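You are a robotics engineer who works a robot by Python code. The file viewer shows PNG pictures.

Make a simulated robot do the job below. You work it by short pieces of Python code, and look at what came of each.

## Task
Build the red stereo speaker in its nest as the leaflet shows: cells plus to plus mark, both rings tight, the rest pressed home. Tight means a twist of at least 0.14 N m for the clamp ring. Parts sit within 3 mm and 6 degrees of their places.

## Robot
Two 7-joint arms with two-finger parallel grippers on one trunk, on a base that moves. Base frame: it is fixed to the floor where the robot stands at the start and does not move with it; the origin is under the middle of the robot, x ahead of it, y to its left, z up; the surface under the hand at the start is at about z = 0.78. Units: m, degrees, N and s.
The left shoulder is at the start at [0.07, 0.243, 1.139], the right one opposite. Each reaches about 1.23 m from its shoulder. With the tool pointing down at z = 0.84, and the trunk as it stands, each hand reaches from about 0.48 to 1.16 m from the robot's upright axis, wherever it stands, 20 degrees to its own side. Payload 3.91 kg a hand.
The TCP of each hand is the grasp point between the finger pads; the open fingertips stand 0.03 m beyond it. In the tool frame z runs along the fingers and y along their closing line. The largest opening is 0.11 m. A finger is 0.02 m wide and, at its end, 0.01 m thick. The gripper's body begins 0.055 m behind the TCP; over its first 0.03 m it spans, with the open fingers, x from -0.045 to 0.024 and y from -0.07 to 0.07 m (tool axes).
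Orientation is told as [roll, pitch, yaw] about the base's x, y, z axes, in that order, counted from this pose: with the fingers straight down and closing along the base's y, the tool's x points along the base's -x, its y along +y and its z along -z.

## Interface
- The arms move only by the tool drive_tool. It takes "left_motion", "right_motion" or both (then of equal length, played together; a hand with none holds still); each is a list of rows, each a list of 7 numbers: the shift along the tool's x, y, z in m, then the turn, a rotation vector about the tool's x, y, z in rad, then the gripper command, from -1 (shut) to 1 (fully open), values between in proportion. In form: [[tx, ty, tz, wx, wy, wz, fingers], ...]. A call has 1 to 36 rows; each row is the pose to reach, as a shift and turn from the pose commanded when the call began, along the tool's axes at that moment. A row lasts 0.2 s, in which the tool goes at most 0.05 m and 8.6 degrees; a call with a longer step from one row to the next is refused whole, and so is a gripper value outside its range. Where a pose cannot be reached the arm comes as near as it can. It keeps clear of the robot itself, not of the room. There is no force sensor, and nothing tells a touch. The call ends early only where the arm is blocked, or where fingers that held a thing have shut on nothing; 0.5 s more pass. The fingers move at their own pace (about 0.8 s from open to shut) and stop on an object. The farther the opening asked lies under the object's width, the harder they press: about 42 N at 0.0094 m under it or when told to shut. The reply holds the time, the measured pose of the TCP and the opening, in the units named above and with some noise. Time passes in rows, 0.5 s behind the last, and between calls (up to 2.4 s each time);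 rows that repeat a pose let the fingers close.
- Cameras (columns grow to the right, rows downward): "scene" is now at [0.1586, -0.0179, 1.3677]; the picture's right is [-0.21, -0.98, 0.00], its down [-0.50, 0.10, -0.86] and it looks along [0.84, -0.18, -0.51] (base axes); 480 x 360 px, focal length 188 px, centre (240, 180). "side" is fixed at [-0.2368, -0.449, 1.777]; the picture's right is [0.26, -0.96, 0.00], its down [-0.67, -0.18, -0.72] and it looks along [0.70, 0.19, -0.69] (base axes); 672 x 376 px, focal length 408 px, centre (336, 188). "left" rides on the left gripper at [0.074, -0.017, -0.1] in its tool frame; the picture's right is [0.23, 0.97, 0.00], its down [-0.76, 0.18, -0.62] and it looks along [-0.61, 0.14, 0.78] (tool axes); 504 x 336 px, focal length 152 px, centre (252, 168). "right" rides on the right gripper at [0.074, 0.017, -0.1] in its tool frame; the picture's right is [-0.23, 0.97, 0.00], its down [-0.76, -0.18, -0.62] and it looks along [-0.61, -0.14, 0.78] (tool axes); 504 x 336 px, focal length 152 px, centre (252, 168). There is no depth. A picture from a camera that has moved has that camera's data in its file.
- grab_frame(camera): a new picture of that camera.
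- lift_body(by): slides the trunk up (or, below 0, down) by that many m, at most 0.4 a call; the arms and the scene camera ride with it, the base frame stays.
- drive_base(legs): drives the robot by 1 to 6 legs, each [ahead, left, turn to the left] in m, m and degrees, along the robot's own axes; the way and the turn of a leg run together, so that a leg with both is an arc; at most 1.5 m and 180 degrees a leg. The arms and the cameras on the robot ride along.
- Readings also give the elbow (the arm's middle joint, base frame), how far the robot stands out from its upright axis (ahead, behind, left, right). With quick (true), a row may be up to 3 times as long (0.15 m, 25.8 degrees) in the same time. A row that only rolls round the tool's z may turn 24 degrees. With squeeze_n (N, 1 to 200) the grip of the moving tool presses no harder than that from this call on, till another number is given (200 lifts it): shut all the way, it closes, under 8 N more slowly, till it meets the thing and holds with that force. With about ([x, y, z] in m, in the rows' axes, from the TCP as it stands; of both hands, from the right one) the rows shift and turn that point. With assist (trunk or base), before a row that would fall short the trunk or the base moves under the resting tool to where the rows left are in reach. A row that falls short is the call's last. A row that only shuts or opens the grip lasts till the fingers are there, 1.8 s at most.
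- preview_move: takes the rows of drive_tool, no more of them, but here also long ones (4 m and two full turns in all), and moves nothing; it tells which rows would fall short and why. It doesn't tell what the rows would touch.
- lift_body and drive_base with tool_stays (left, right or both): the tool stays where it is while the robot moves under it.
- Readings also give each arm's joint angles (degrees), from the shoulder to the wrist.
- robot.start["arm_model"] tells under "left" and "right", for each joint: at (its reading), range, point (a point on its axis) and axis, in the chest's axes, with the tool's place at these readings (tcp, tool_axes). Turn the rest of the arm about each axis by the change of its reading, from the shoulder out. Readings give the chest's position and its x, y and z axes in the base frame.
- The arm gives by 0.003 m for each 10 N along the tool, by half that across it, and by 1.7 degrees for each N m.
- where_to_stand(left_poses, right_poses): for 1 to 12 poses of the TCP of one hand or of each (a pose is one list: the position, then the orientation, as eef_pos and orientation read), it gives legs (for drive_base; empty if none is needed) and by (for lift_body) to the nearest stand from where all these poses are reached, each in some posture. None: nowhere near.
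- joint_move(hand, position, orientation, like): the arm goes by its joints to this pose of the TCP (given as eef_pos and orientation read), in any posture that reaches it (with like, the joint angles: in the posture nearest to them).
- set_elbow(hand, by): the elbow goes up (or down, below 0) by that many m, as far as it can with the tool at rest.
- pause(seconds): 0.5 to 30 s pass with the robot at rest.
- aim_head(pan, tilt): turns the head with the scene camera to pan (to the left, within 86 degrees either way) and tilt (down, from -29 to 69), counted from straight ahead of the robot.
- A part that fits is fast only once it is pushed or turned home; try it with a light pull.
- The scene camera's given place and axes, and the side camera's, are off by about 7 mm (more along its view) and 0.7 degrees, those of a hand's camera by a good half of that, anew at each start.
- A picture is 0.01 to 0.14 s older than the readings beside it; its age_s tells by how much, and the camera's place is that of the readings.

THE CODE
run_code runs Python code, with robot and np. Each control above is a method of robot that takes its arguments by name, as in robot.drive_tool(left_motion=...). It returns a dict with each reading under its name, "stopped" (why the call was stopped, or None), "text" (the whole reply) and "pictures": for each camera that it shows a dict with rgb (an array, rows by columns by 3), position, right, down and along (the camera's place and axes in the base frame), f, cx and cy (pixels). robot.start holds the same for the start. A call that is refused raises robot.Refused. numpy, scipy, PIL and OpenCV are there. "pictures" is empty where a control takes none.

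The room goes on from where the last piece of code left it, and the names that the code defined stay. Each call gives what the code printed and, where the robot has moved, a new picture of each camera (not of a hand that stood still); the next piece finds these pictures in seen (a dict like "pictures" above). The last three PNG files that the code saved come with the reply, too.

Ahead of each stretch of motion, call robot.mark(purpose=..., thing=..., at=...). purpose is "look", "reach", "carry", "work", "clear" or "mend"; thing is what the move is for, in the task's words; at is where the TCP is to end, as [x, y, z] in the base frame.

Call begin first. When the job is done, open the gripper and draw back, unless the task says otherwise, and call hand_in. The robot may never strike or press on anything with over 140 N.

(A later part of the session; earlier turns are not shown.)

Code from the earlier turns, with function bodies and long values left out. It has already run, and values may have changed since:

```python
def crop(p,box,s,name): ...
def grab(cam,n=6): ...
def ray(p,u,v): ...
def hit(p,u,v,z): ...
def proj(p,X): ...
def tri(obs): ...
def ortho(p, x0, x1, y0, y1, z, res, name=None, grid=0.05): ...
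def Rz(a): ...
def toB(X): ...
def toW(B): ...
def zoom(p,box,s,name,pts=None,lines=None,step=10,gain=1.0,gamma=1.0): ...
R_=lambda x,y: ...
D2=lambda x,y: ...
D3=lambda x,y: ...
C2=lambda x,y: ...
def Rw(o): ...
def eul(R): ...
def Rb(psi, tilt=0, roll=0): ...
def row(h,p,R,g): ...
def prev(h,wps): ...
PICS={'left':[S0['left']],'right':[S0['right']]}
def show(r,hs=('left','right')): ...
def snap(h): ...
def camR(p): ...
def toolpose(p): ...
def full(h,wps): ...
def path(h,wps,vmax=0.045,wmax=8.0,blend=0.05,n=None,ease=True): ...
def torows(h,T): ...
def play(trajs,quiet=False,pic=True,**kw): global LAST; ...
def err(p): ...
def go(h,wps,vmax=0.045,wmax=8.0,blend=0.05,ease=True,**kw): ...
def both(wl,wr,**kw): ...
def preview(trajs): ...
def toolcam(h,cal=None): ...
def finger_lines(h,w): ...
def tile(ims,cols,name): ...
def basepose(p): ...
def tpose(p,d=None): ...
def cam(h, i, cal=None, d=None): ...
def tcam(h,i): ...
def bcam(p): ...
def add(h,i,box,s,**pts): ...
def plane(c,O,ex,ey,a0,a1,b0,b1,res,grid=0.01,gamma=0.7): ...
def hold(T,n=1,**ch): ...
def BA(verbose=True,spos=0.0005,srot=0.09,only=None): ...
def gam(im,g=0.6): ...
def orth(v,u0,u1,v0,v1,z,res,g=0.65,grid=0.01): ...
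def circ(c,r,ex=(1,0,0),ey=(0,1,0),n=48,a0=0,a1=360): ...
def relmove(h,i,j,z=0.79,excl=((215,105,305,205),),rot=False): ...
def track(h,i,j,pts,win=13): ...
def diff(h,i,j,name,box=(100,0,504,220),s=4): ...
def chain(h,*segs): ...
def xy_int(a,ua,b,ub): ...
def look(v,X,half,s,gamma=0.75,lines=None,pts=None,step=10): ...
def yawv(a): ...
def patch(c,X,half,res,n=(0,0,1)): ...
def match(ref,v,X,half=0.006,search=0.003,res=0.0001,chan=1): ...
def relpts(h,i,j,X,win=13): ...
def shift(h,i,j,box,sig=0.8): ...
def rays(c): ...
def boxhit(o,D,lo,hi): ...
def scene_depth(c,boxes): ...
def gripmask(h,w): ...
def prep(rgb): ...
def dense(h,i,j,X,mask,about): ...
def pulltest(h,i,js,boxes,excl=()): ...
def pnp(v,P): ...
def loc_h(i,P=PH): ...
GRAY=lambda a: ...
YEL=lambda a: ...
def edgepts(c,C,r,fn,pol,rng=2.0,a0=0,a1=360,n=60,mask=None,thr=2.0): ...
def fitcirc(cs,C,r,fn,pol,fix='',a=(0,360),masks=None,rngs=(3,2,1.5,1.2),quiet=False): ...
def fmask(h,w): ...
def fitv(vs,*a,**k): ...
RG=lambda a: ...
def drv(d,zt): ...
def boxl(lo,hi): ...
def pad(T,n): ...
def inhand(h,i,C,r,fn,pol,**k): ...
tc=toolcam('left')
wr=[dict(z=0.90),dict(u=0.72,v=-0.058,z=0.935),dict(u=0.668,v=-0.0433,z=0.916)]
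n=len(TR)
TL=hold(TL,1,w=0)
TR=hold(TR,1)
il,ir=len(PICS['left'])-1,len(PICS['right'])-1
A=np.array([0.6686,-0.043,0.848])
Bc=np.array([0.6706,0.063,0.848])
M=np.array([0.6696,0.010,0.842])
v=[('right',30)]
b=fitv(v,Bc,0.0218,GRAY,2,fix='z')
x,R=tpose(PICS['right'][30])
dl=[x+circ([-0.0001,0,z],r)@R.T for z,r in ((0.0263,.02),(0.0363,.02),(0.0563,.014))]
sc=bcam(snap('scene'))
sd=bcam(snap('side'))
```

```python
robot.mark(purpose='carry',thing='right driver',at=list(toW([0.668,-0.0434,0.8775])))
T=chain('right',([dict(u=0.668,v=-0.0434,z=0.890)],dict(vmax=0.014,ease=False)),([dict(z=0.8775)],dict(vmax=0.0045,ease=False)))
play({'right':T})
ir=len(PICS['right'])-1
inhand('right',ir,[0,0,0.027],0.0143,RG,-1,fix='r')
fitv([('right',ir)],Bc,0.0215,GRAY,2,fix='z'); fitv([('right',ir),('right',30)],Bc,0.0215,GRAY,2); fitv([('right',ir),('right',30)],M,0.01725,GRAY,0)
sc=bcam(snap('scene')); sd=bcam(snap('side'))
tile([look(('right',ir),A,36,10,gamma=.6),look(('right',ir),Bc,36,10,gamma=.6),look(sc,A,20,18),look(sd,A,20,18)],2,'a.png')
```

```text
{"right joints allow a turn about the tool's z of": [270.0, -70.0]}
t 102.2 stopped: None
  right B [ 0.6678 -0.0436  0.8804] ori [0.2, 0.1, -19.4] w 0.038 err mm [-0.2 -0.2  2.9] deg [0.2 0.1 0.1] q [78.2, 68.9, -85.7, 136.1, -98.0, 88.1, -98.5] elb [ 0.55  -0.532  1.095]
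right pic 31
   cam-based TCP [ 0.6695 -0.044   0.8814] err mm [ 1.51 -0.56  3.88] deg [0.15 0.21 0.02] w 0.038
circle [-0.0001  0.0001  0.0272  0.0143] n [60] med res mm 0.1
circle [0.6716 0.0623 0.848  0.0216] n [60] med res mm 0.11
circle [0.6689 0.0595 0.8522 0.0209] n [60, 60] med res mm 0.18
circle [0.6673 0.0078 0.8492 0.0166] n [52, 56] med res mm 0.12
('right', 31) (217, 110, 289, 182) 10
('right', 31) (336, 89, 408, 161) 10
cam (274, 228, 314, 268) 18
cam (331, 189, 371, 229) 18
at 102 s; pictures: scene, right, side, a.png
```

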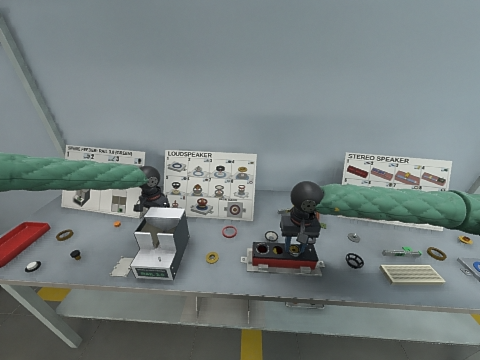

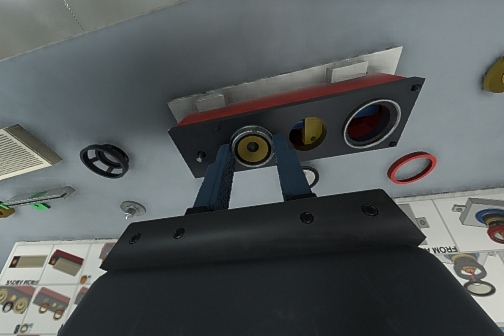

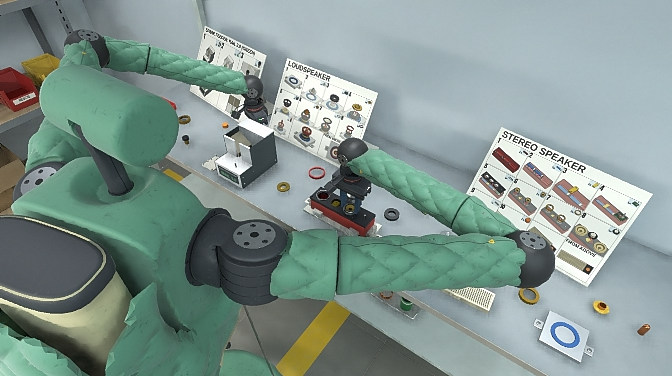

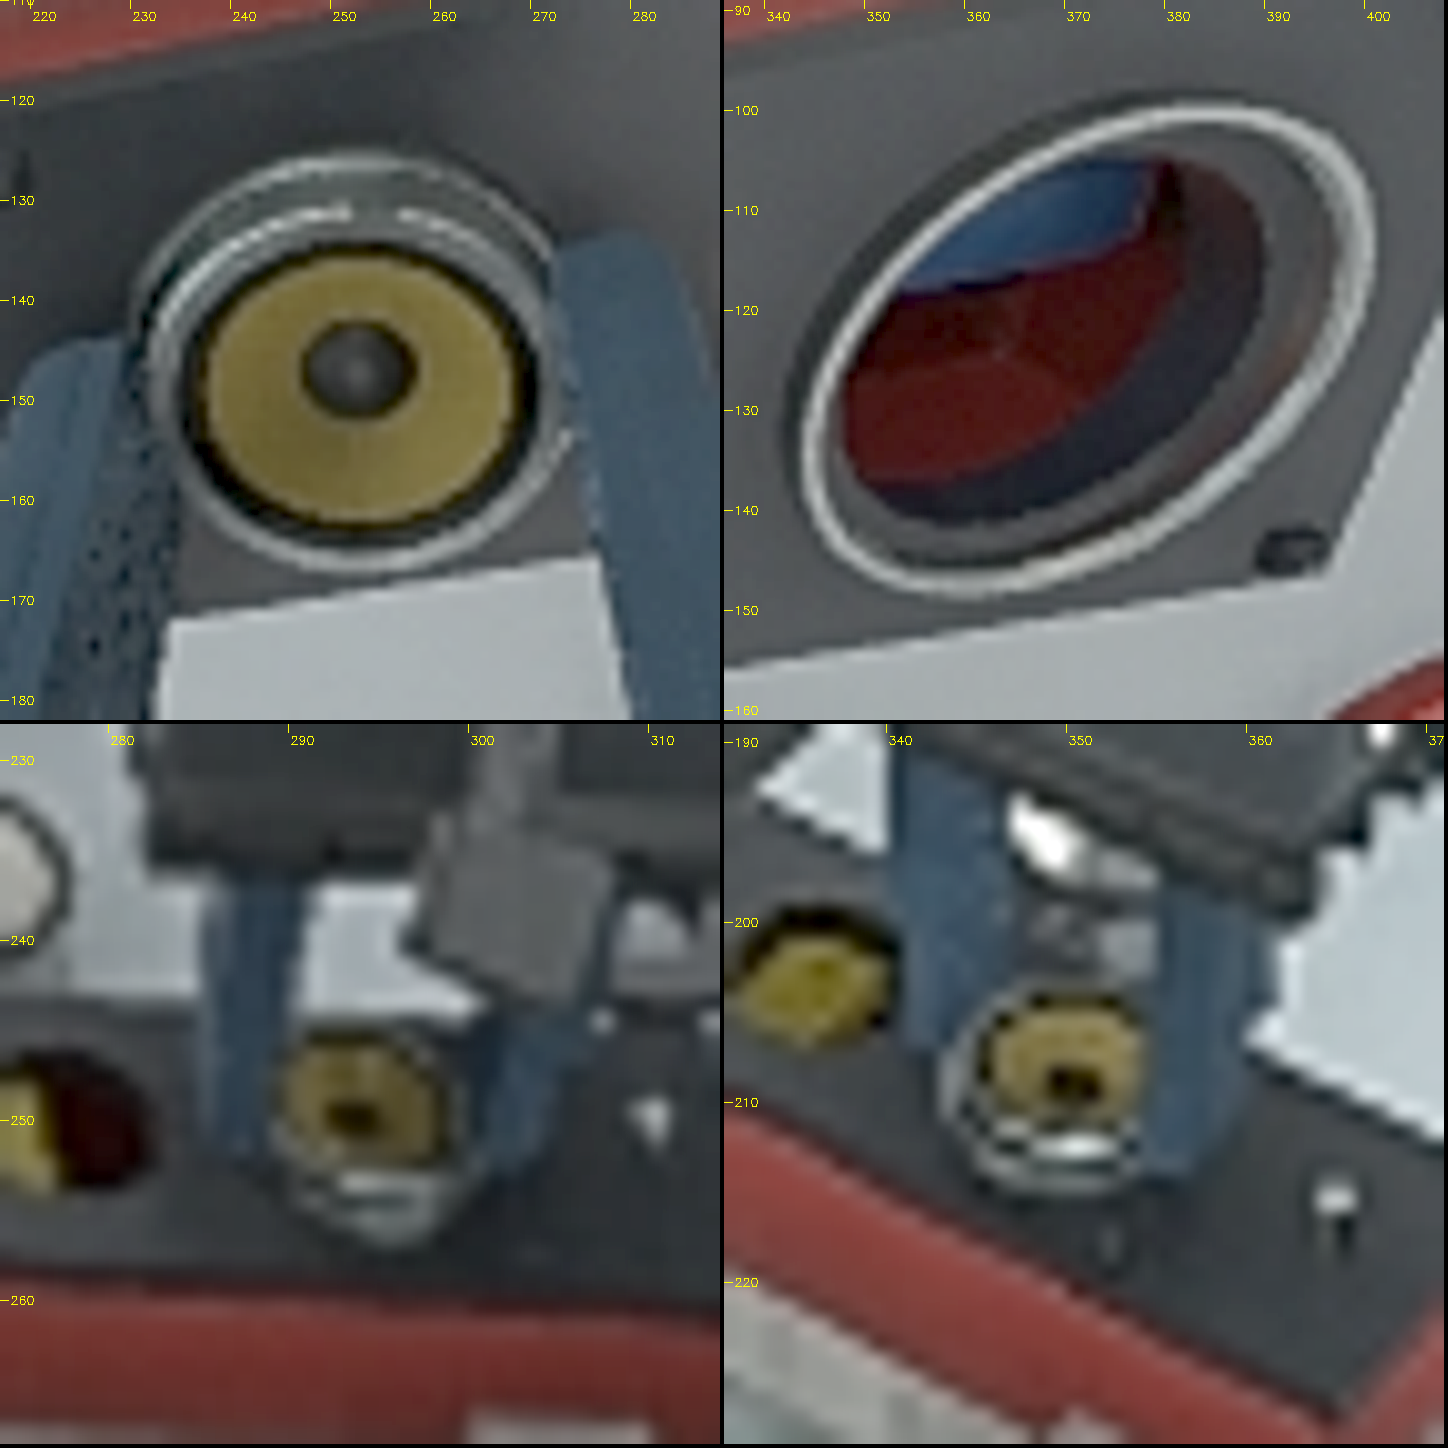

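```python
relmove('right',30,31)
robot.mark(purpose='work',thing='right driver',at=list(toW([0.668,-0.0434,0.8785])))
go('right',[dict(z=0.870)],vmax=0.003,ease=False)
ir=len(PICS['right'])-1
inhand('right',ir,[0,0,0.027],0.0143,RG,-1,fix='r')
relmove('right',31,ir)
for i in (31,ir): inhand('right',i,[-0.002,0.106,0.0325],0.0215,GRAY,2,fix='v')
tile([look(('right',31),A,36,10,gamma=.6),look(('right',ir),A,36,10,gamma=.6)],2,'a.png')
```

```text
seen move mm [ -0.9   -0.34 -36.3 ] n 75 med res 2.25
{"right joints allow a turn about the tool's z of": [270.0, -70.0]}
t 103.1 stopped: None
  right B [ 0.6678 -0.0443  0.8782] ori [0.3, 0.1, -19.7] w 0.038 err mm [-0.2 -0.9  8.2] deg [ 0.3  0.1 -0.2] q [77.9, 68.9, -85.6, 135.9, -98.3, 87.9, -98.4] elb [ 0.55  -0.531  1.094]
right pic 32
   cam-based TCP [ 0.6692 -0.0442  0.8792] err mm [ 1.21 -0.78  9.22] deg [ 0.18 -0.06 -0.15] w 0.038
circle [-0.0003  0.      0.0266  0.0143] n [60] med res mm 0.1
   seen move mm [ 0.53 -0.25 -0.86] n 104 med res 0.27
circle [-0.0032  0.106   0.0333  0.0216] n [60] med res mm 0.11
circle [-0.0025  0.106   0.0324  0.0216] n [60] med res mm 0.11
('right', 31) (217, 110, 289, 182) 10
('right', 32) (217, 111, 289, 183) 10
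at 103 s; pictures: scene, side, a.png
```

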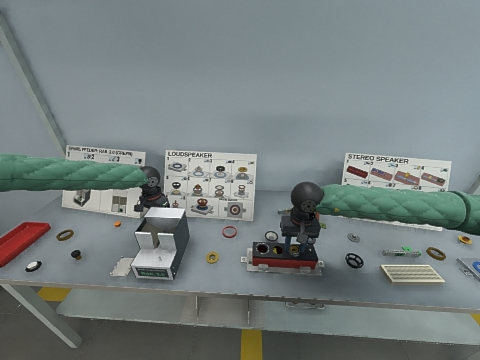

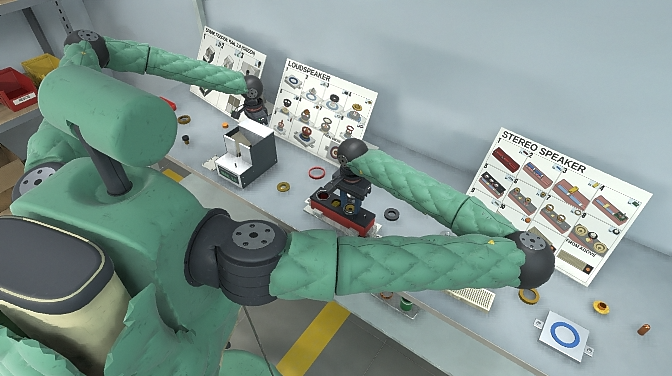

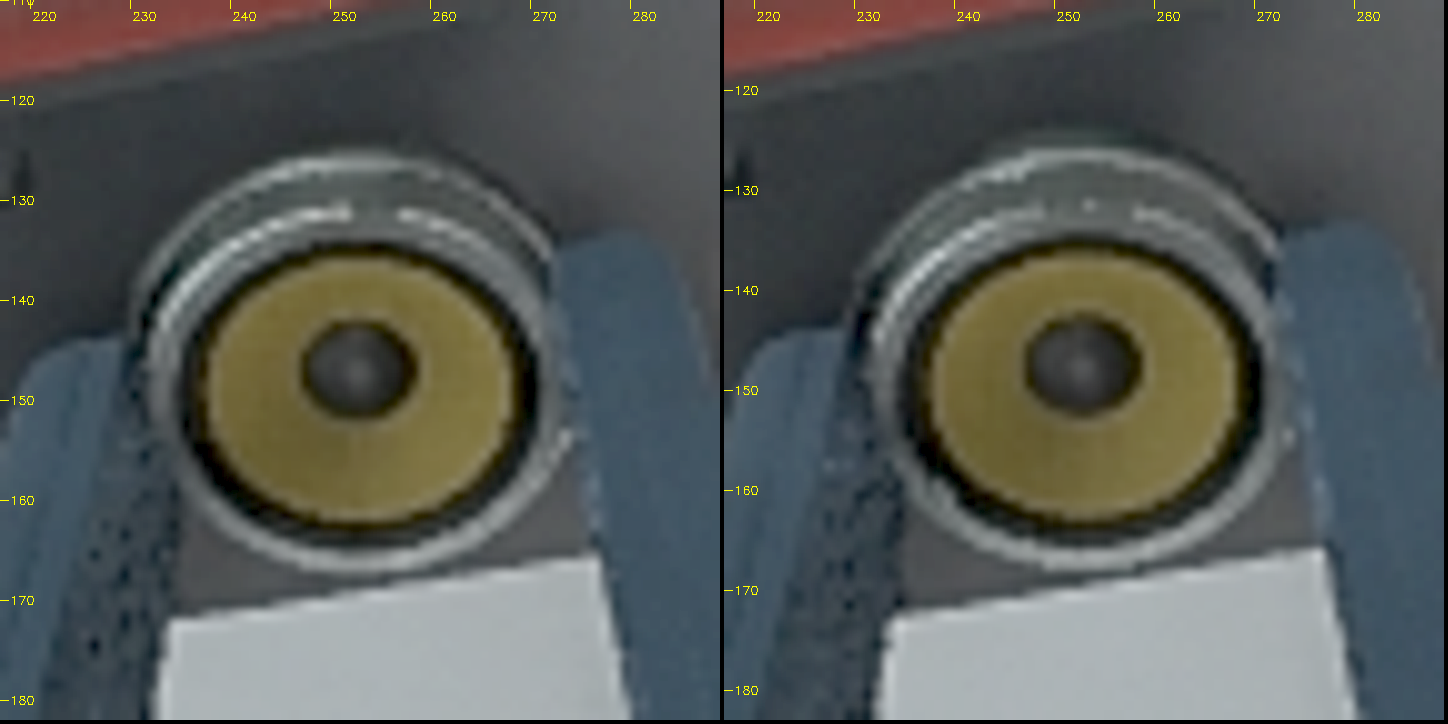

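```python
for v in [('right',30),('right',31),('right',32)]:
    b=fitv([v],Bc,0.0215,GRAY,2,fix='z')
    fitv([v],[*b[:2],0.842],0.01735,GRAY,1,fix='uvr',a=(0,130),rngs=(1.5,1.2,1.2))
    fitv([v],[*b[:2],0.842],0.01735,GRAY,1,fix='uv',a=(-40,160),rngs=(1.5,1.2,1.2))
    fitv([v],[*b[:2],0.842],0.0228,GRAY,1,fix='uvr',a=(190,280),rngs=(1.5,1.2,1.2))
    fitv([v],[*b[:2],0.848],0.0228,GRAY,-1,fix='uvz',a=(-30,140),rngs=(1.5,1.2,1.2))
    fitv([v],[b[0]-0.001,b[1]-0.053,0.842],0.01735,GRAY,0,fix='uv',rngs=(1.5,1.2,1.2))
    print()
for i in (3,4,12,13):
    v=[('left',i)]
    t=fitv(v,[0.8168,0.4877,0.8104],0.0172,GRAY,1,fix='z',rngs=(1.5,1.2,1.2),a=(-130,70))
    f=fitv(v,[*t[:2],0.7995],0.0195,GRAY,-1,fix='uvr',a=(120,180),rngs=(2,1.2,1.2))
    f=fitv(v,[*t[:2],0.780],0.014,GRAY,1,fix='uvr',a=(120,180),rngs=(2,1.2,1.2))
    print()
```

```text
circle [0.6707 0.062  0.848  0.0215] n [60] med res mm 0.11
circle [0.6707 0.062  0.8437 0.0174] n [60] med res mm 0.1
circle [0.6707 0.062  0.8441 0.017 ] n [59] med res mm 0.12
circle [0.6707 0.062  0.8445 0.0228] n [60] med res mm 0.01
circle [0.6707 0.062  0.848  0.0225] n [60] med res mm 0.13
circle [0.6697 0.009  0.8438 0.0172] n [56] med res mm 0.13

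circle [0.6716 0.0623 0.848  0.0216] n [60] med res mm 0.11
circle [0.6716 0.0623 0.8437 0.0174] n [60] med res mm 0.11
circle [0.6716 0.0623 0.8438 0.0173] n [60] med res mm 0.1
circle [0.6716 0.0623 0.8441 0.0228] n [60] med res mm 0.09
circle [0.6716 0.0623 0.848  0.0225] n [60] med res mm 0.11
circle [0.6706 0.0093 0.8436 0.0174] n [52] med res mm 0.17

circle [0.6706 0.061  0.848  0.0214] n [60] med res mm 0.1
circle [0.6706 0.061  0.8435 0.0174] n [60] med res mm 0.11
circle [0.6706 0.061  0.8437 0.0171] n [60] med res mm 0.11
circle [0.6706 0.061  0.8444 0.0228] n [60] med res mm 0.1
circle [0.6706 0.061  0.848  0.0223] n [60] med res mm 0.12
circle [0.6696 0.008  0.8439 0.0172] n [50] med res mm 0.24

circle [0.817  0.4875 0.8104 0.0169] n [60] med res mm 0.14
circle [0.817  0.4875 0.8003 0.0195] n [60] med res mm 0.0
circle [0.817  0.4875 0.7811 0.014 ] n [60] med res mm 0.23

circle [0.8186 0.4871 0.8104 0.0169] n [60] med res mm 0.22
circle [0.8186 0.4871 0.7999 0.0195] n [60] med res mm 0.24
circle [0.8186 0.4871 0.7803 0.014 ] n [60] med res mm 0.26

circle [0.8168 0.4882 0.8104 0.0168] n [45] med res mm 0.11
circle [0.8168 0.4882 0.8005 0.0195] n [60] med res mm 0.19
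circle [0.8168 0.4882 0.7814 0.014 ] n [60] med res mm 0.22

circle [0.8171 0.4877 0.8104 0.0162] n [32] med res mm 0.11
circle [0.8171 0.4877 0.8003 0.0195] n [60] med res mm 0.21
circle [0.8171 0.4877 0.781  0.014 ] n [60] med res mm 0.21
at 103 s; pictures: none, as the robot has not moved
```

```python
robot.mark(purpose='work',thing='right driver',at=list(toW([0.668,-0.0434,0.882])))
go('right',[dict(z=0.882)],vmax=0.004,ease=False)
ir=len(PICS['right'])-1
inhand('right',ir,[0,0,0.027],0.0143,RG,-1,fix='r')
relmove('right',32,ir,excl=((150,40,440,205),))
for i in (31,32,ir): inhand('right',i,[-0.002,0.106,0.0325],0.0215,GRAY,2,fix='v')
print(shift('right',32,ir,(190,148,212,168)),shift('right',32,ir,(285,112,330,155)),shift('right',32,ir,(195,92,232,112)))
tile([look(('right',32),A,36,10,gamma=.6),look(('right',ir),A,36,10,gamma=.6)],2,'a.png')
```

```text
{"right joints allow a turn about the tool's z of": [270.0, -70.0]}
t 104.1 stopped: None
  right B [ 0.6674 -0.0444  0.8812] ori [0.2, 0.2, -19.4] w 0.0383 err mm [-0.6 -1.  -0.8] deg [0.2 0.2 0.1] q [78.1, 68.9, -85.3, 136.2, -97.8, 88.3, -98.4] elb [ 0.553 -0.532  1.093]
right pic 33
   cam-based TCP [ 0.668  -0.0429  0.8826] err mm [-0.03  0.49  0.61] deg [ 0.16  0.26 -0.01] w 0.0383
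circle [-0.0003  0.      0.0265  0.0143] n [60] med res mm 0.09
   seen move mm [0.59 0.27 3.49] n 40 med res 0.16
circle [-0.0032  0.106   0.0333  0.0216] n [60] med res mm 0.11
circle [-0.0025  0.106   0.0324  0.0216] n [60] med res mm 0.11
circle [-0.0035  0.106   0.0352  0.0217] n [60] med res mm 0.11
[ 1.23 -0.98] [-0.69 -0.51] [ 0.48 -0.33]
('right', 32) (217, 111, 289, 183) 10
('right', 33) (217, 110, 289, 182) 10
at 104 s; pictures: scene, side, a.png
```

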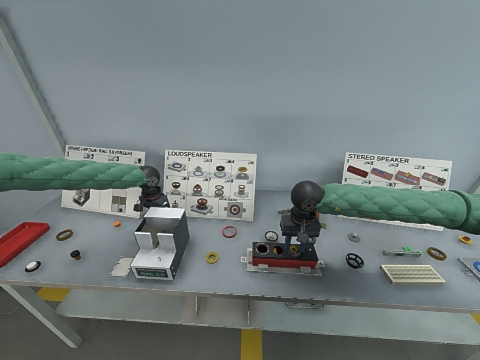

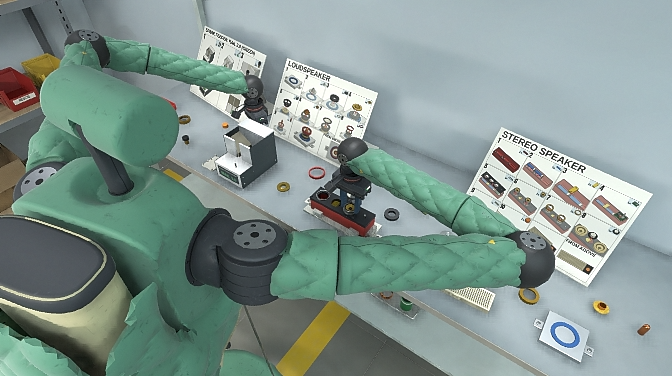

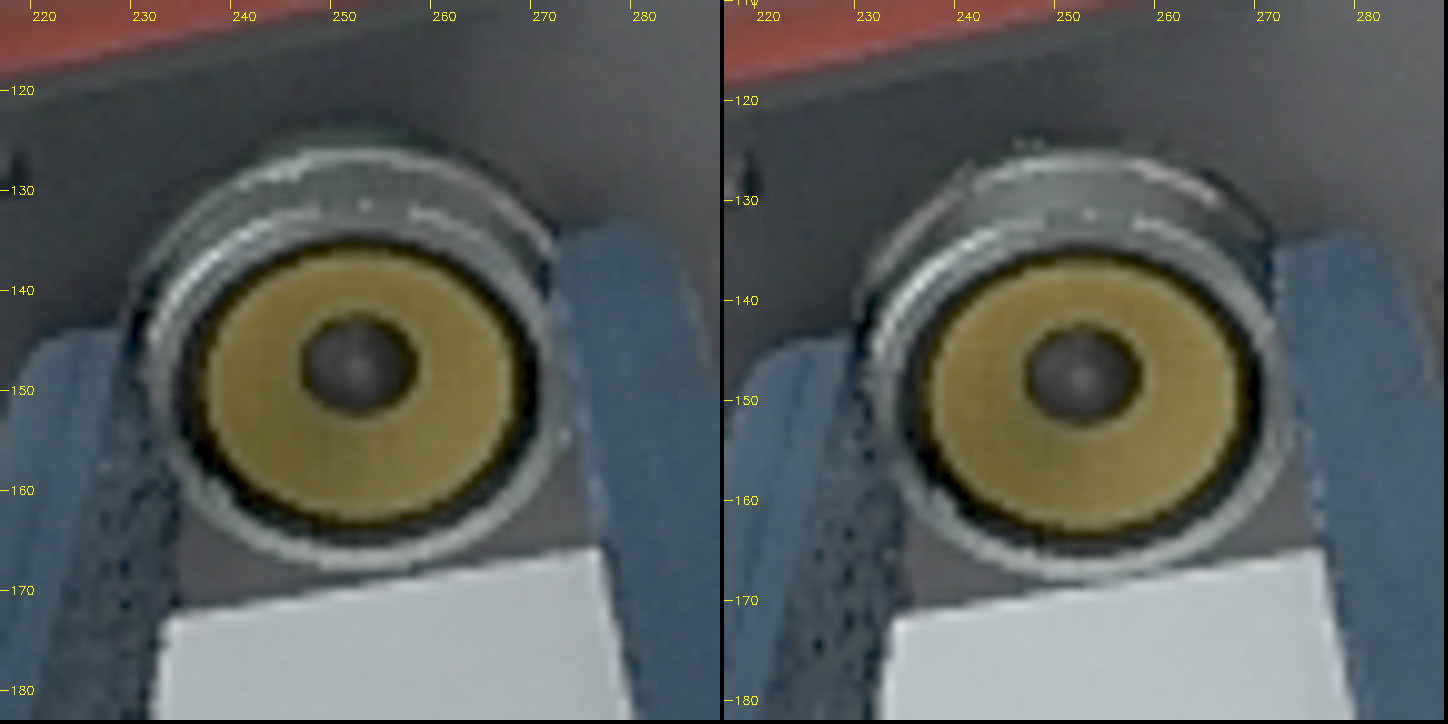

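```python
robot.mark(purpose='work',thing='right driver',at=list(toW([0.668,-0.0434,0.879])))
T=chain('right',([dict(z=0.890)],dict(vmax=0.01,ease=False)),([dict(z=0.8665)],dict(vmax=0.005,ease=False)))
play({'right':T})
go('right',[dict(z=0.881)],vmax=0.005,ease=False)
ir=len(PICS['right'])-1
for i in (ir-1,ir): inhand('right',i,[0,0,0.027],0.0143,RG,-1,fix='r'); inhand('right',i,[-0.002,0.106,0.0325],0.0215,GRAY,2,fix='v')
relmove('right',ir-1,ir,excl=((150,40,440,205),))
print(shift('right',ir-1,ir,(190,148,212,168)),shift('right',ir-1,ir,(285,112,330,155)),shift('right',ir-1,ir,(195,92,232,112)))
```

```text
{"right joints allow a turn about the tool's z of": [270.0, -70.0]}
t 105.5 stopped: None
  right B [ 0.6676 -0.044   0.8794] ori [0.1, -0.1, -19.5] w 0.0383 err mm [-0.4 -0.6 12.9] deg [ 0.1 -0.1  0. ] q [78.3, 68.8, -86.4, 135.8, -98.5, 87.8, -98.5] elb [ 0.552 -0.534  1.096]
right pic 34
   cam-based TCP [ 0.6681 -0.0444  0.8791] err mm [ 0.14 -1.   12.57] deg [ 0.02  0.02 -0.09] w 0.0383
{"right joints allow a turn about the tool's z of": [270.0, -70.0]}
t 106.6 stopped: None
  right B [ 0.6685 -0.043   0.8809] ori [0.2, 0.1, -19.3] w 0.0383 err mm [ 0.5  0.4 -0.1] deg [0.2 0.1 0.2] q [78.5, 68.9, -86.0, 136.2, -98.1, 88.1, -98.3] elb [ 0.552 -0.534  1.096]
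right pic 35
   cam-based TCP [ 0.669  -0.0431  0.8819] err mm [1.01 0.27 0.88] deg [0.24 0.19 0.04] w 0.0383
circle [-0.0003  0.      0.0266  0.0143] n [60] med res mm 0.1
circle [-0.0025  0.106   0.031   0.0215] n [60] med res mm 0.12
circle [-0.0003  0.0001  0.0265  0.0143] n [60] med res mm 0.1
circle [-0.0033  0.106   0.0341  0.0216] n [60] med res mm 0.1
   seen move mm [-0.39  1.11  2.21] n 43 med res 0.11
[ 0.   -0.88] [-1.09 -0.66] [ 0.36 -0.06]
at 107 s; pictures: scene, side
```

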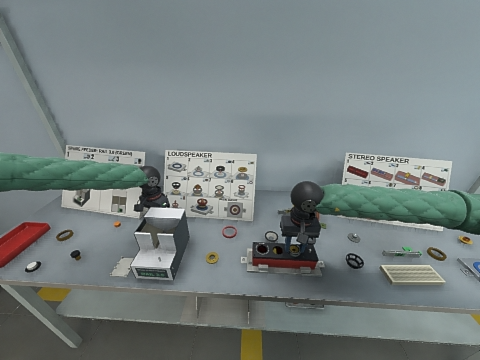

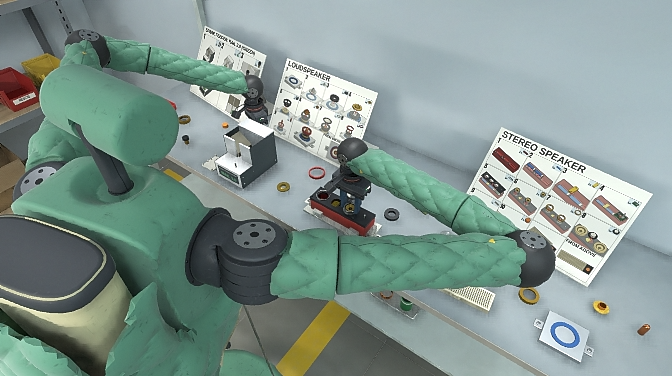

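```python
robot.mark(purpose='clear',thing='right driver',at=list(toW([0.668,-0.0434,0.8788])))
play({'right':hold(path('right',[dict(z=0.8785)],ease=False),1,w=0.054)},pic=False,quiet=True)
wr=[dict(z=0.935),dict(u=0.715,v=-0.50,z=0.93,w=0.072),dict(u=0.73,v=-0.589,z=0.865,psi=-5)]
wl=[dict(u=0.824,z=0.93),dict(u=0.82,v=0.28,z=0.942),dict(u=0.695,v=0.093,z=0.935),dict(u=0.6738,v=0.0611,z=0.9165)]
T=both(wl,wr,vmax=0.042)
r=robot.preview_move(**{h+'_motion':torows(h,t) for h,t in T.items()}); print(r['text'],len(T['left']))
if 'every row' in r['text']:
    robot.mark(purpose='carry',thing='left driver',at=list(toW([0.6738,0.0611,0.9165])))
    play(T)
    il,ir=len(PICS['left'])-1,len(PICS['right'])-1
    inhand('left',il,[0.0025,0,0.027],0.0143,RG,-1,fix='r')
    tile([zoom(PICS['left'][il],(100,60,340,180),6,None,gamma=.65),zoom(PICS['right'][ir],(190,85,310,175),8,None,gamma=.75)],1,'h.png')
```

```text
{"right joints allow a turn about the tool's z of": [270.0, -70.0]}
every row is in reach 17
{"left joints allow a turn about the tool's z of": [230.0, -140.0], "right joints allow a turn about the tool's z of": [330.0, -10.0]}
t 111.0 stopped: None
  left B [0.672  0.0608 0.9151] ori [0.2, 0.0, -41.4] w 0.038 err mm [-1.8 -0.3 -1.4] deg [ 0.19 -0.07  0.1 ] q [111.7, 6.5, -113.5, 111.9, 103.5, -63.3, 61.5] elb [0.575 0.511 1.326]
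  right B [ 0.7296 -0.5885  0.8656] ori [0.1, 0.1, -24.4] w 0.0712 err mm [-0.4  0.5  0.6] deg [0.11 0.09 0.1 ] q [78.5, 105.7, -89.9, 103.8, -89.9, 78.4, -162.5] elb [ 0.236 -0.658  1.162]
left pic 28
   cam-based TCP [0.6725 0.0628 0.9153] err mm [-1.29  1.71 -1.18] deg [0.21 0.1  0.1 ] w 0.038
right pic 36
   cam-based TCP [ 0.7309 -0.5902  0.8659] err mm [ 0.91 -1.2   0.93] deg [0.04 0.04 0.03] w 0.0712
circle [ 0.0029 -0.0004  0.0265  0.0143] n [60] med res mm 0.09
at 111 s; pictures: scene, right, left, side, h.png
```

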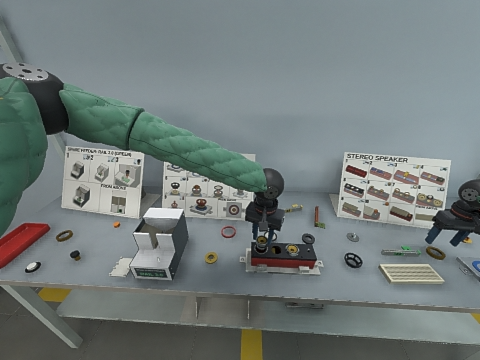

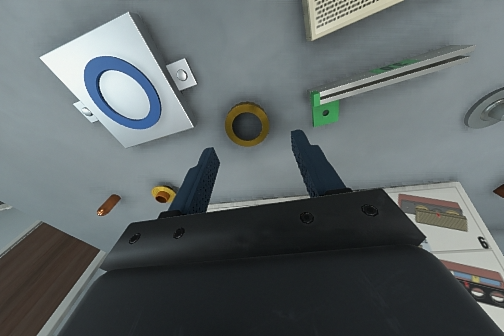

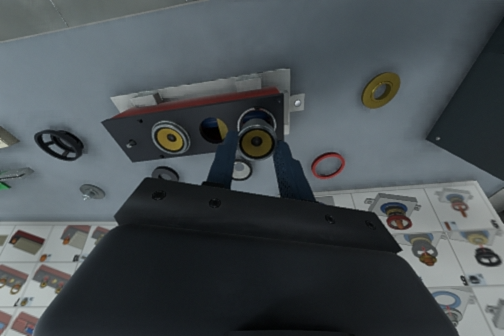

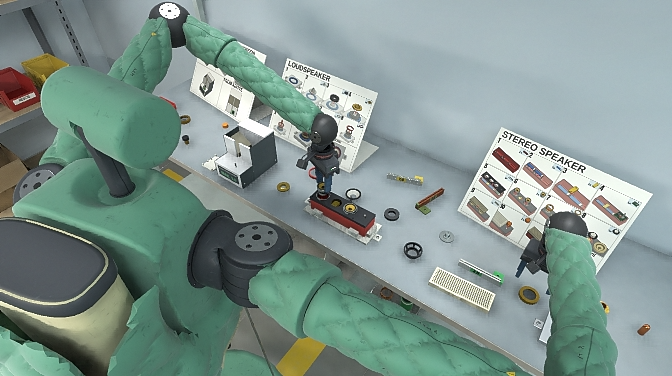

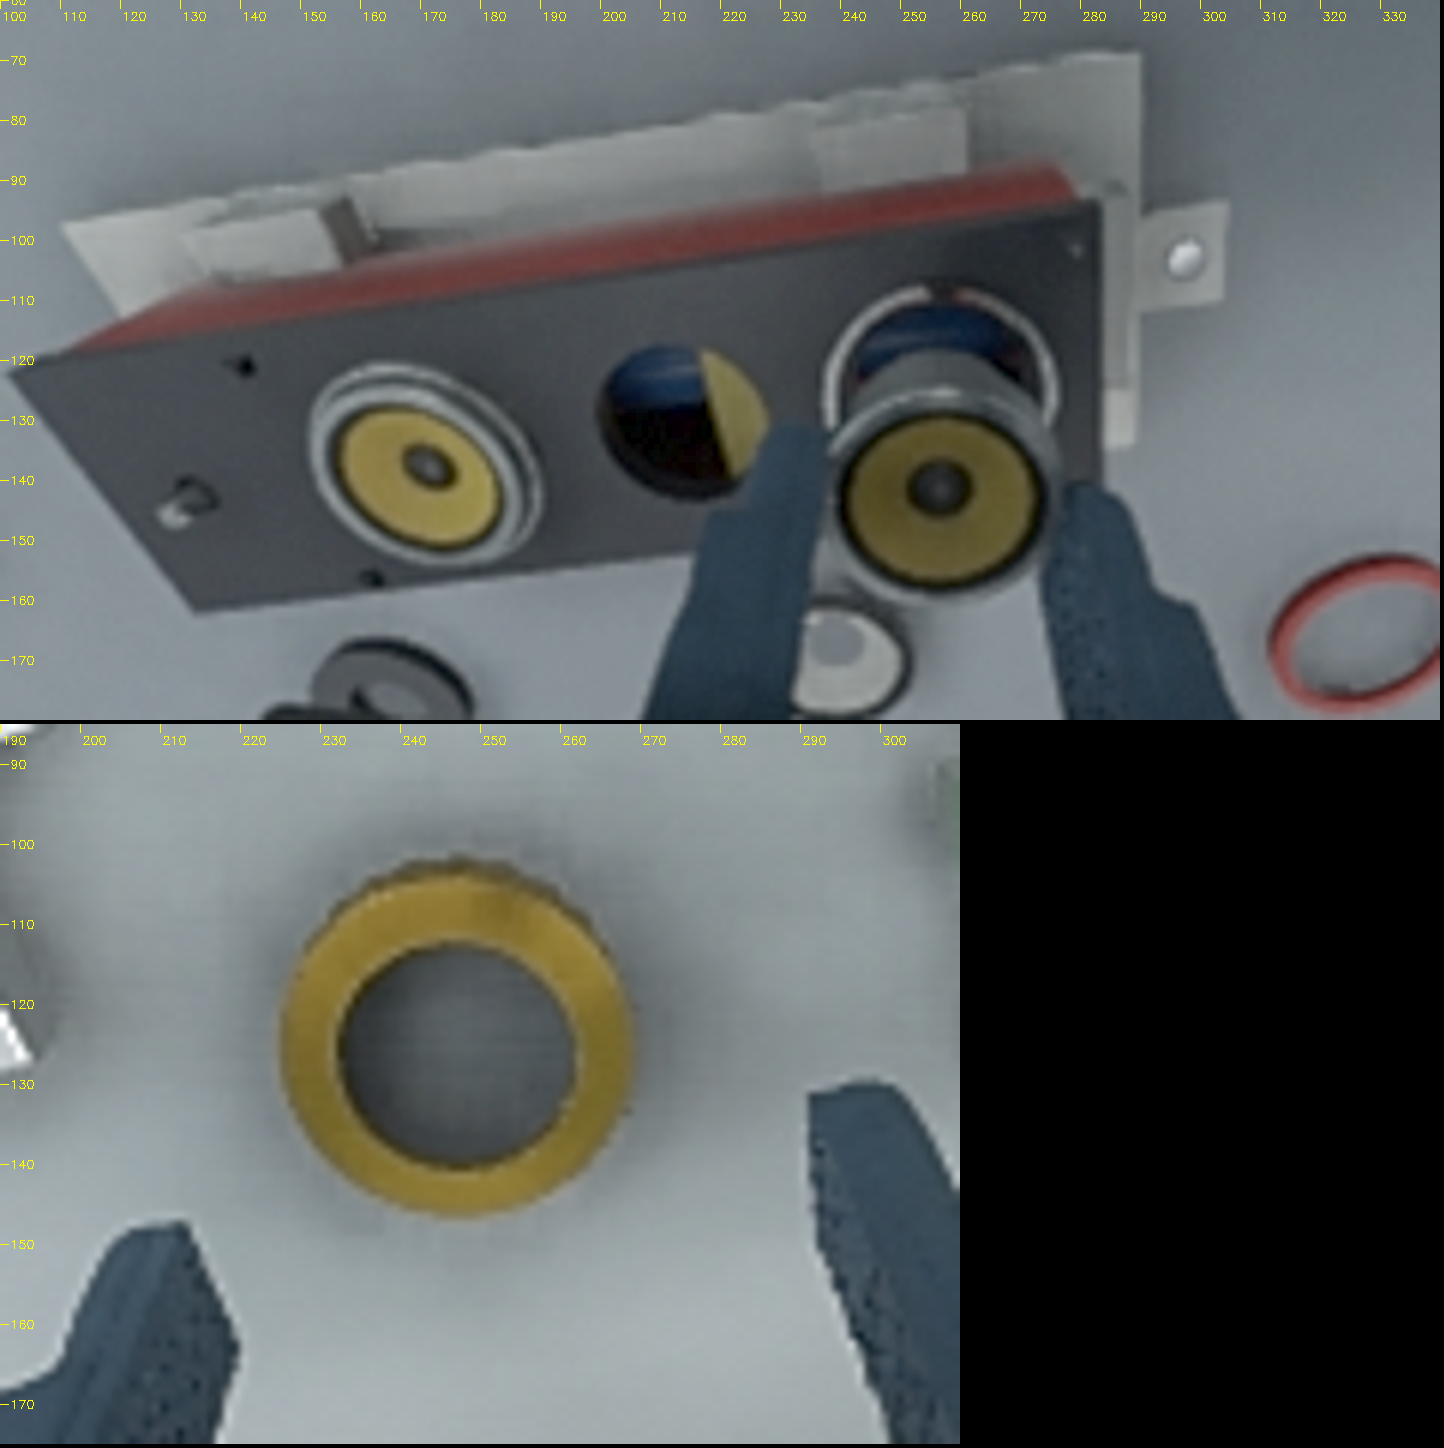

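```python
v=[('left',28)]
b=fitv(v,Bc,0.0215,GRAY,2,fix='z',a=(65,250))
b=fitv(v,Bc,0.0215,GRAY,2,fix='zr',a=(65,250))
fitv(v,A,0.0215,GRAY,2,fix='zr',a=(30,200))
fitv(v,A+[0,0,.0055],0.0143,RG,-1,fix='z')
fitv(v,[0.6696,0.0095,0.8438],0.0173,GRAY,0,fix='z')
x,R=tpose(PICS['left'][28]); print('tcp',x,'flange bottom',x+R@[0.0029,-0.0004,0.0358])
print('ring')
RR=np.array([0.733,-0.589,0.791])
fitv([('right',36)],RR,0.0185,YEL,1,fix='z',rngs=(5,3,2,1.2))
ro=fitv([('right',36)],RR,0.027,YEL,-1,fix='z',a=(-100,100),rngs=(5,3,2,1.2))
RL=np.array([0.748,0.850,0.785])
for nm,X in (('R',RR),('L',RL)):
  for h in PICS:
    for i in range(len(PICS[h])):
        c=cam(h,i);q=proj(c,X)
        if (X-c['position'])@c['along']>0 and 0<q[0]<504 and 0<q[1]<336 and np.linalg.norm(X-c['position'])<0.45: print(nm,h,i,q.round(),c['position'].round(3))
```

```text
circle [0.671  0.0635 0.848  0.0217] n [57] med res mm 0.2
circle [0.6707 0.0635 0.848  0.0215] n [57] med res mm 0.13
circle [ 0.6707 -0.0479  0.848   0.0215] n [49] med res mm 0.29
circle [ 0.668  -0.0406  0.8535  0.0142] n [60] med res mm 0.01
circle [0.6696 0.0113 0.8438 0.0172] n [40] med res mm 0.11
tcp [0.6724 0.0618 0.9153] flange bottom [0.6695 0.0626 0.8795]
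ring
circle [ 0.7267 -0.5952  0.791   0.0175] n [60] med res mm 0.11
circle [ 0.7268 -0.5953  0.791   0.0258] n [60] med res mm 0.01
R right 36 [254. 131.] [ 0.658 -0.566  0.961]
at 111 s; pictures: none, as the robot has not moved
```

```python
dl=[x+circ([0.0029,-0.0004,z],r)@R.T for z,r in ((0.0255,.0195),(0.0358,.0195),(0.0555,.014))]
sc=bcam(snap('scene')); sd=bcam(snap('side'))
RR=np.array([0.7268,-0.5953,0.791])
rl=[circ(RR,.026),circ(RR,.0175),circ(RR-[0,0,.012],.026,a0=60,a1=240)]
tile([look(('left',28),Bc+[0,0,.015],32,11,lines=dl+[circ([0.6708,0.0635,0.848],.0226),circ([0.6708,0.0635,0.848],.0203)]),look(('left',28),A+[0,0.02,0],44,8,lines=[circ([0.6688,-0.0425,0.848],.0226),circ([0.6688,-0.0425,0.8533],.0143),circ([0.6698,0.0105,0.8438],.0173)]),look(sd,RR,16,22),look(sc,RR,16,22)],2,'a.png')
for nm,X in (('R',RR),('L',RL)):
  for h in PICS:
    for i in range(len(PICS[h])):
        c=cam(h,i);q=proj(c,X)
        if (X-c['position'])@c['along']>0 and 0<q[0]<504 and 0<q[1]<336: print(nm,h,i,q.round(),c['position'].round(3))
```

```text
('left', 28) (224, 101, 288, 165) 11
('left', 28) (141, 92, 229, 180) 8
cam (514, 279, 546, 311) 22
cam (423, 234, 455, 266) 22
R left 2 [230. 300.] [0.58  0.638 1.02 ]
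R left 3 [229. 316.] [0.582 0.61  0.946]
R left 4 [229. 321.] [0.582 0.61  0.924]
R left 5 [242. 274.] [0.614 0.124 1.006]
R left 6 [235. 278.] [0.65  0.062 0.973]
R left 7 [235. 288.] [0.649 0.061 0.944]
R left 8 [235. 292.] [0.648 0.061 0.933]
R left 9 [235. 292.] [0.648 0.061 0.933]
R left 10 [235. 291.] [0.647 0.06  0.934]
R left 11 [235. 292.] [0.648 0.062 0.932]
R left 12 [223. 316.] [0.621 0.611 0.946]
R left 13 [222. 321.] [0.622 0.609 0.923]
R left 14 [233. 285.] [0.649 0.131 0.97 ]
R left 15 [232. 298.] [0.649 0.132 0.932]
R left 16 [232. 298.] [0.65  0.132 0.934]
R left 17 [231. 298.] [0.65  0.133 0.933]
R left 18 [206. 311.] [0.714 0.683 0.97 ]
R left 19 [203. 324.] [0.715 0.682 0.917]
R right 12 [  7. 192.] [ 0.626 -0.081  0.988]
R right 13 [  3. 218.] [ 0.594 -0.079  0.952]
R right 16 [  2. 218.] [ 0.594 -0.078  0.952]
R right 20 [  2. 218.] [ 0.594 -0.077  0.952]
R right 27 [  6. 190.] [ 0.632 -0.081  0.99 ]
R right 30 [ 13. 196.] [ 0.595 -0.027  1.012]
R right 36 [247. 127.] [ 0.658 -0.566  0.961]
L left 0 [268. 167.] [0.484 0.607 1.231]
L left 1 [285. 129.] [0.616 0.663 1.234]
L left 20 [193. 286.] [ 0.649 -0.092  1.007]
L left 21 [199. 289.] [ 0.691 -0.082  0.991]
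L left 22 [198. 295.] [ 0.69  -0.083  0.97 ]
L left 23 [198. 296.] [ 0.689 -0.083  0.967]
L left 24 [198. 296.] [ 0.689 -0.082  0.969]
L left 25 [199. 296.] [ 0.689 -0.083  0.967]
at 111 s; pictures: a.png
```

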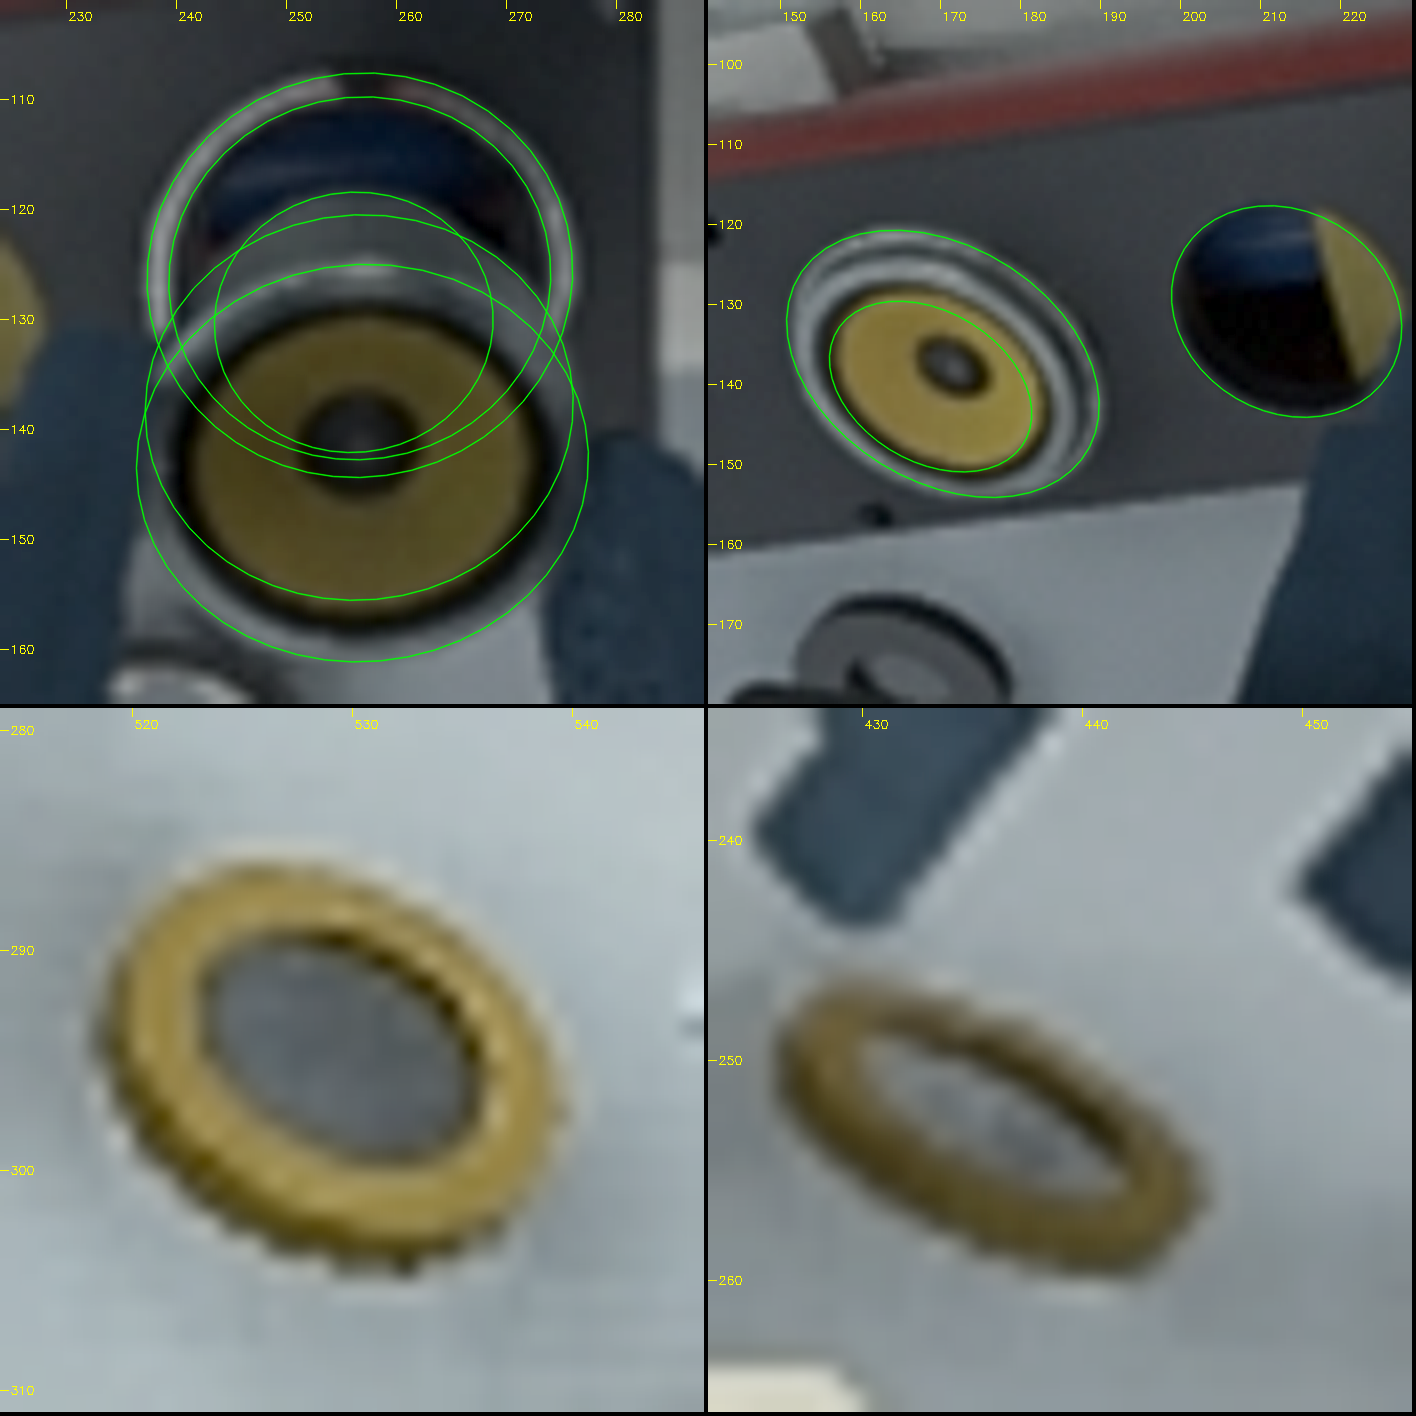

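```python
robot.mark(purpose='carry',thing='left driver',at=list(toW([0.675,0.062,0.8796])))
TL=chain('left',([dict(u=0.675,v=0.062,z=0.905),dict(z=0.890)],dict(vmax=0.014,ease=False,blend=0.003)),([dict(z=0.873)],dict(vmax=0.0045,ease=False)))
TR=path('right',[dict(u=0.7272,v=-0.5952,z=0.835,w=0.068),dict(z=0.8118)],n=len(TL),blend=0.01)
print(len(TL),len(TR))
play({'left':TL,'right':TR})
il,ir=len(PICS['left'])-1,len(PICS['right'])-1
inhand('left',il,[0.0025,0,0.027],0.0143,RG,-1,fix='r')
fitv([('left',il)],A+[0,0,.004],0.0143,RG,-1,fix='r')
fitv([('left',il)],Bc+[0,0,.005],0.0143,RG,-1,fix='r')
fitv([('right',ir),('right',36)],RR,0.0175,YEL,1)
fitv([('right',ir)],RR,0.0175,YEL,1,fix='z')
sc=bcam(snap('scene')); sd=bcam(snap('side'))
tile([look(('left',il),Bc,36,10,gamma=.6),look(('right',ir),RR,45,8,gamma=.6),look(sc,M,26,14),look(sd,M,26,14)],2,'a.png')
```

```text
6 6
{"left joints allow a turn about the tool's z of": [230.0, -130.0], "right joints allow a turn about the tool's z of": [330.0, 0.0]}
t 112.7 stopped: None
  left B [0.6737 0.0614 0.8805] ori [0.0, 0.2, -41.5] w 0.0383 err mm [-1.3 -0.6  7.5] deg [ 0.07  0.19 -0.  ] q [109.4, 5.5, -115.6, 111.1, 101.1, -61.6, 61.8] elb [0.584 0.502 1.306]
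  right B [ 0.7271 -0.5952  0.8116] ori [0.0, 0.1, -24.5] w 0.0686 err mm [-0.1 -0.  -0.2] deg [0.01 0.1  0.  ] q [75.6, 104.4, -93.4, 102.1, -90.4, 72.0, -162.9] elb [ 0.248 -0.654  1.162]
left pic 29
   cam-based TCP [0.6733 0.0629 0.8802] err mm [-1.75  0.9   7.17] deg [ 0.17  0.23 -0.14] w 0.0383
right pic 37
   cam-based TCP [ 0.7286 -0.5949  0.8122] err mm [1.44 0.29 0.4 ] deg [ 0.01  0.08 -0.01] w 0.0686
circle [ 0.0047 -0.0007  0.0228  0.0143] n [60] med res mm 0.19
circle [ 0.669  -0.0415  0.8526  0.0143] n [60] med res mm 0.11
circle [0.669  0.0633 0.8574 0.0143] n [60] med res mm 0.19
circle [ 0.7272 -0.5953  0.7899  0.0175] n [60, 60] med res mm 0.12
circle [ 0.7266 -0.595   0.791   0.0172] n [60] med res mm 0.12
('left', 29) (220, 105, 292, 177) 10
('right', 37) (207, 107, 297, 197) 8
cam (250, 222, 302, 274) 14
cam (311, 178, 363, 230) 14
at 113 s; pictures: scene, right, left, side, a.png
```

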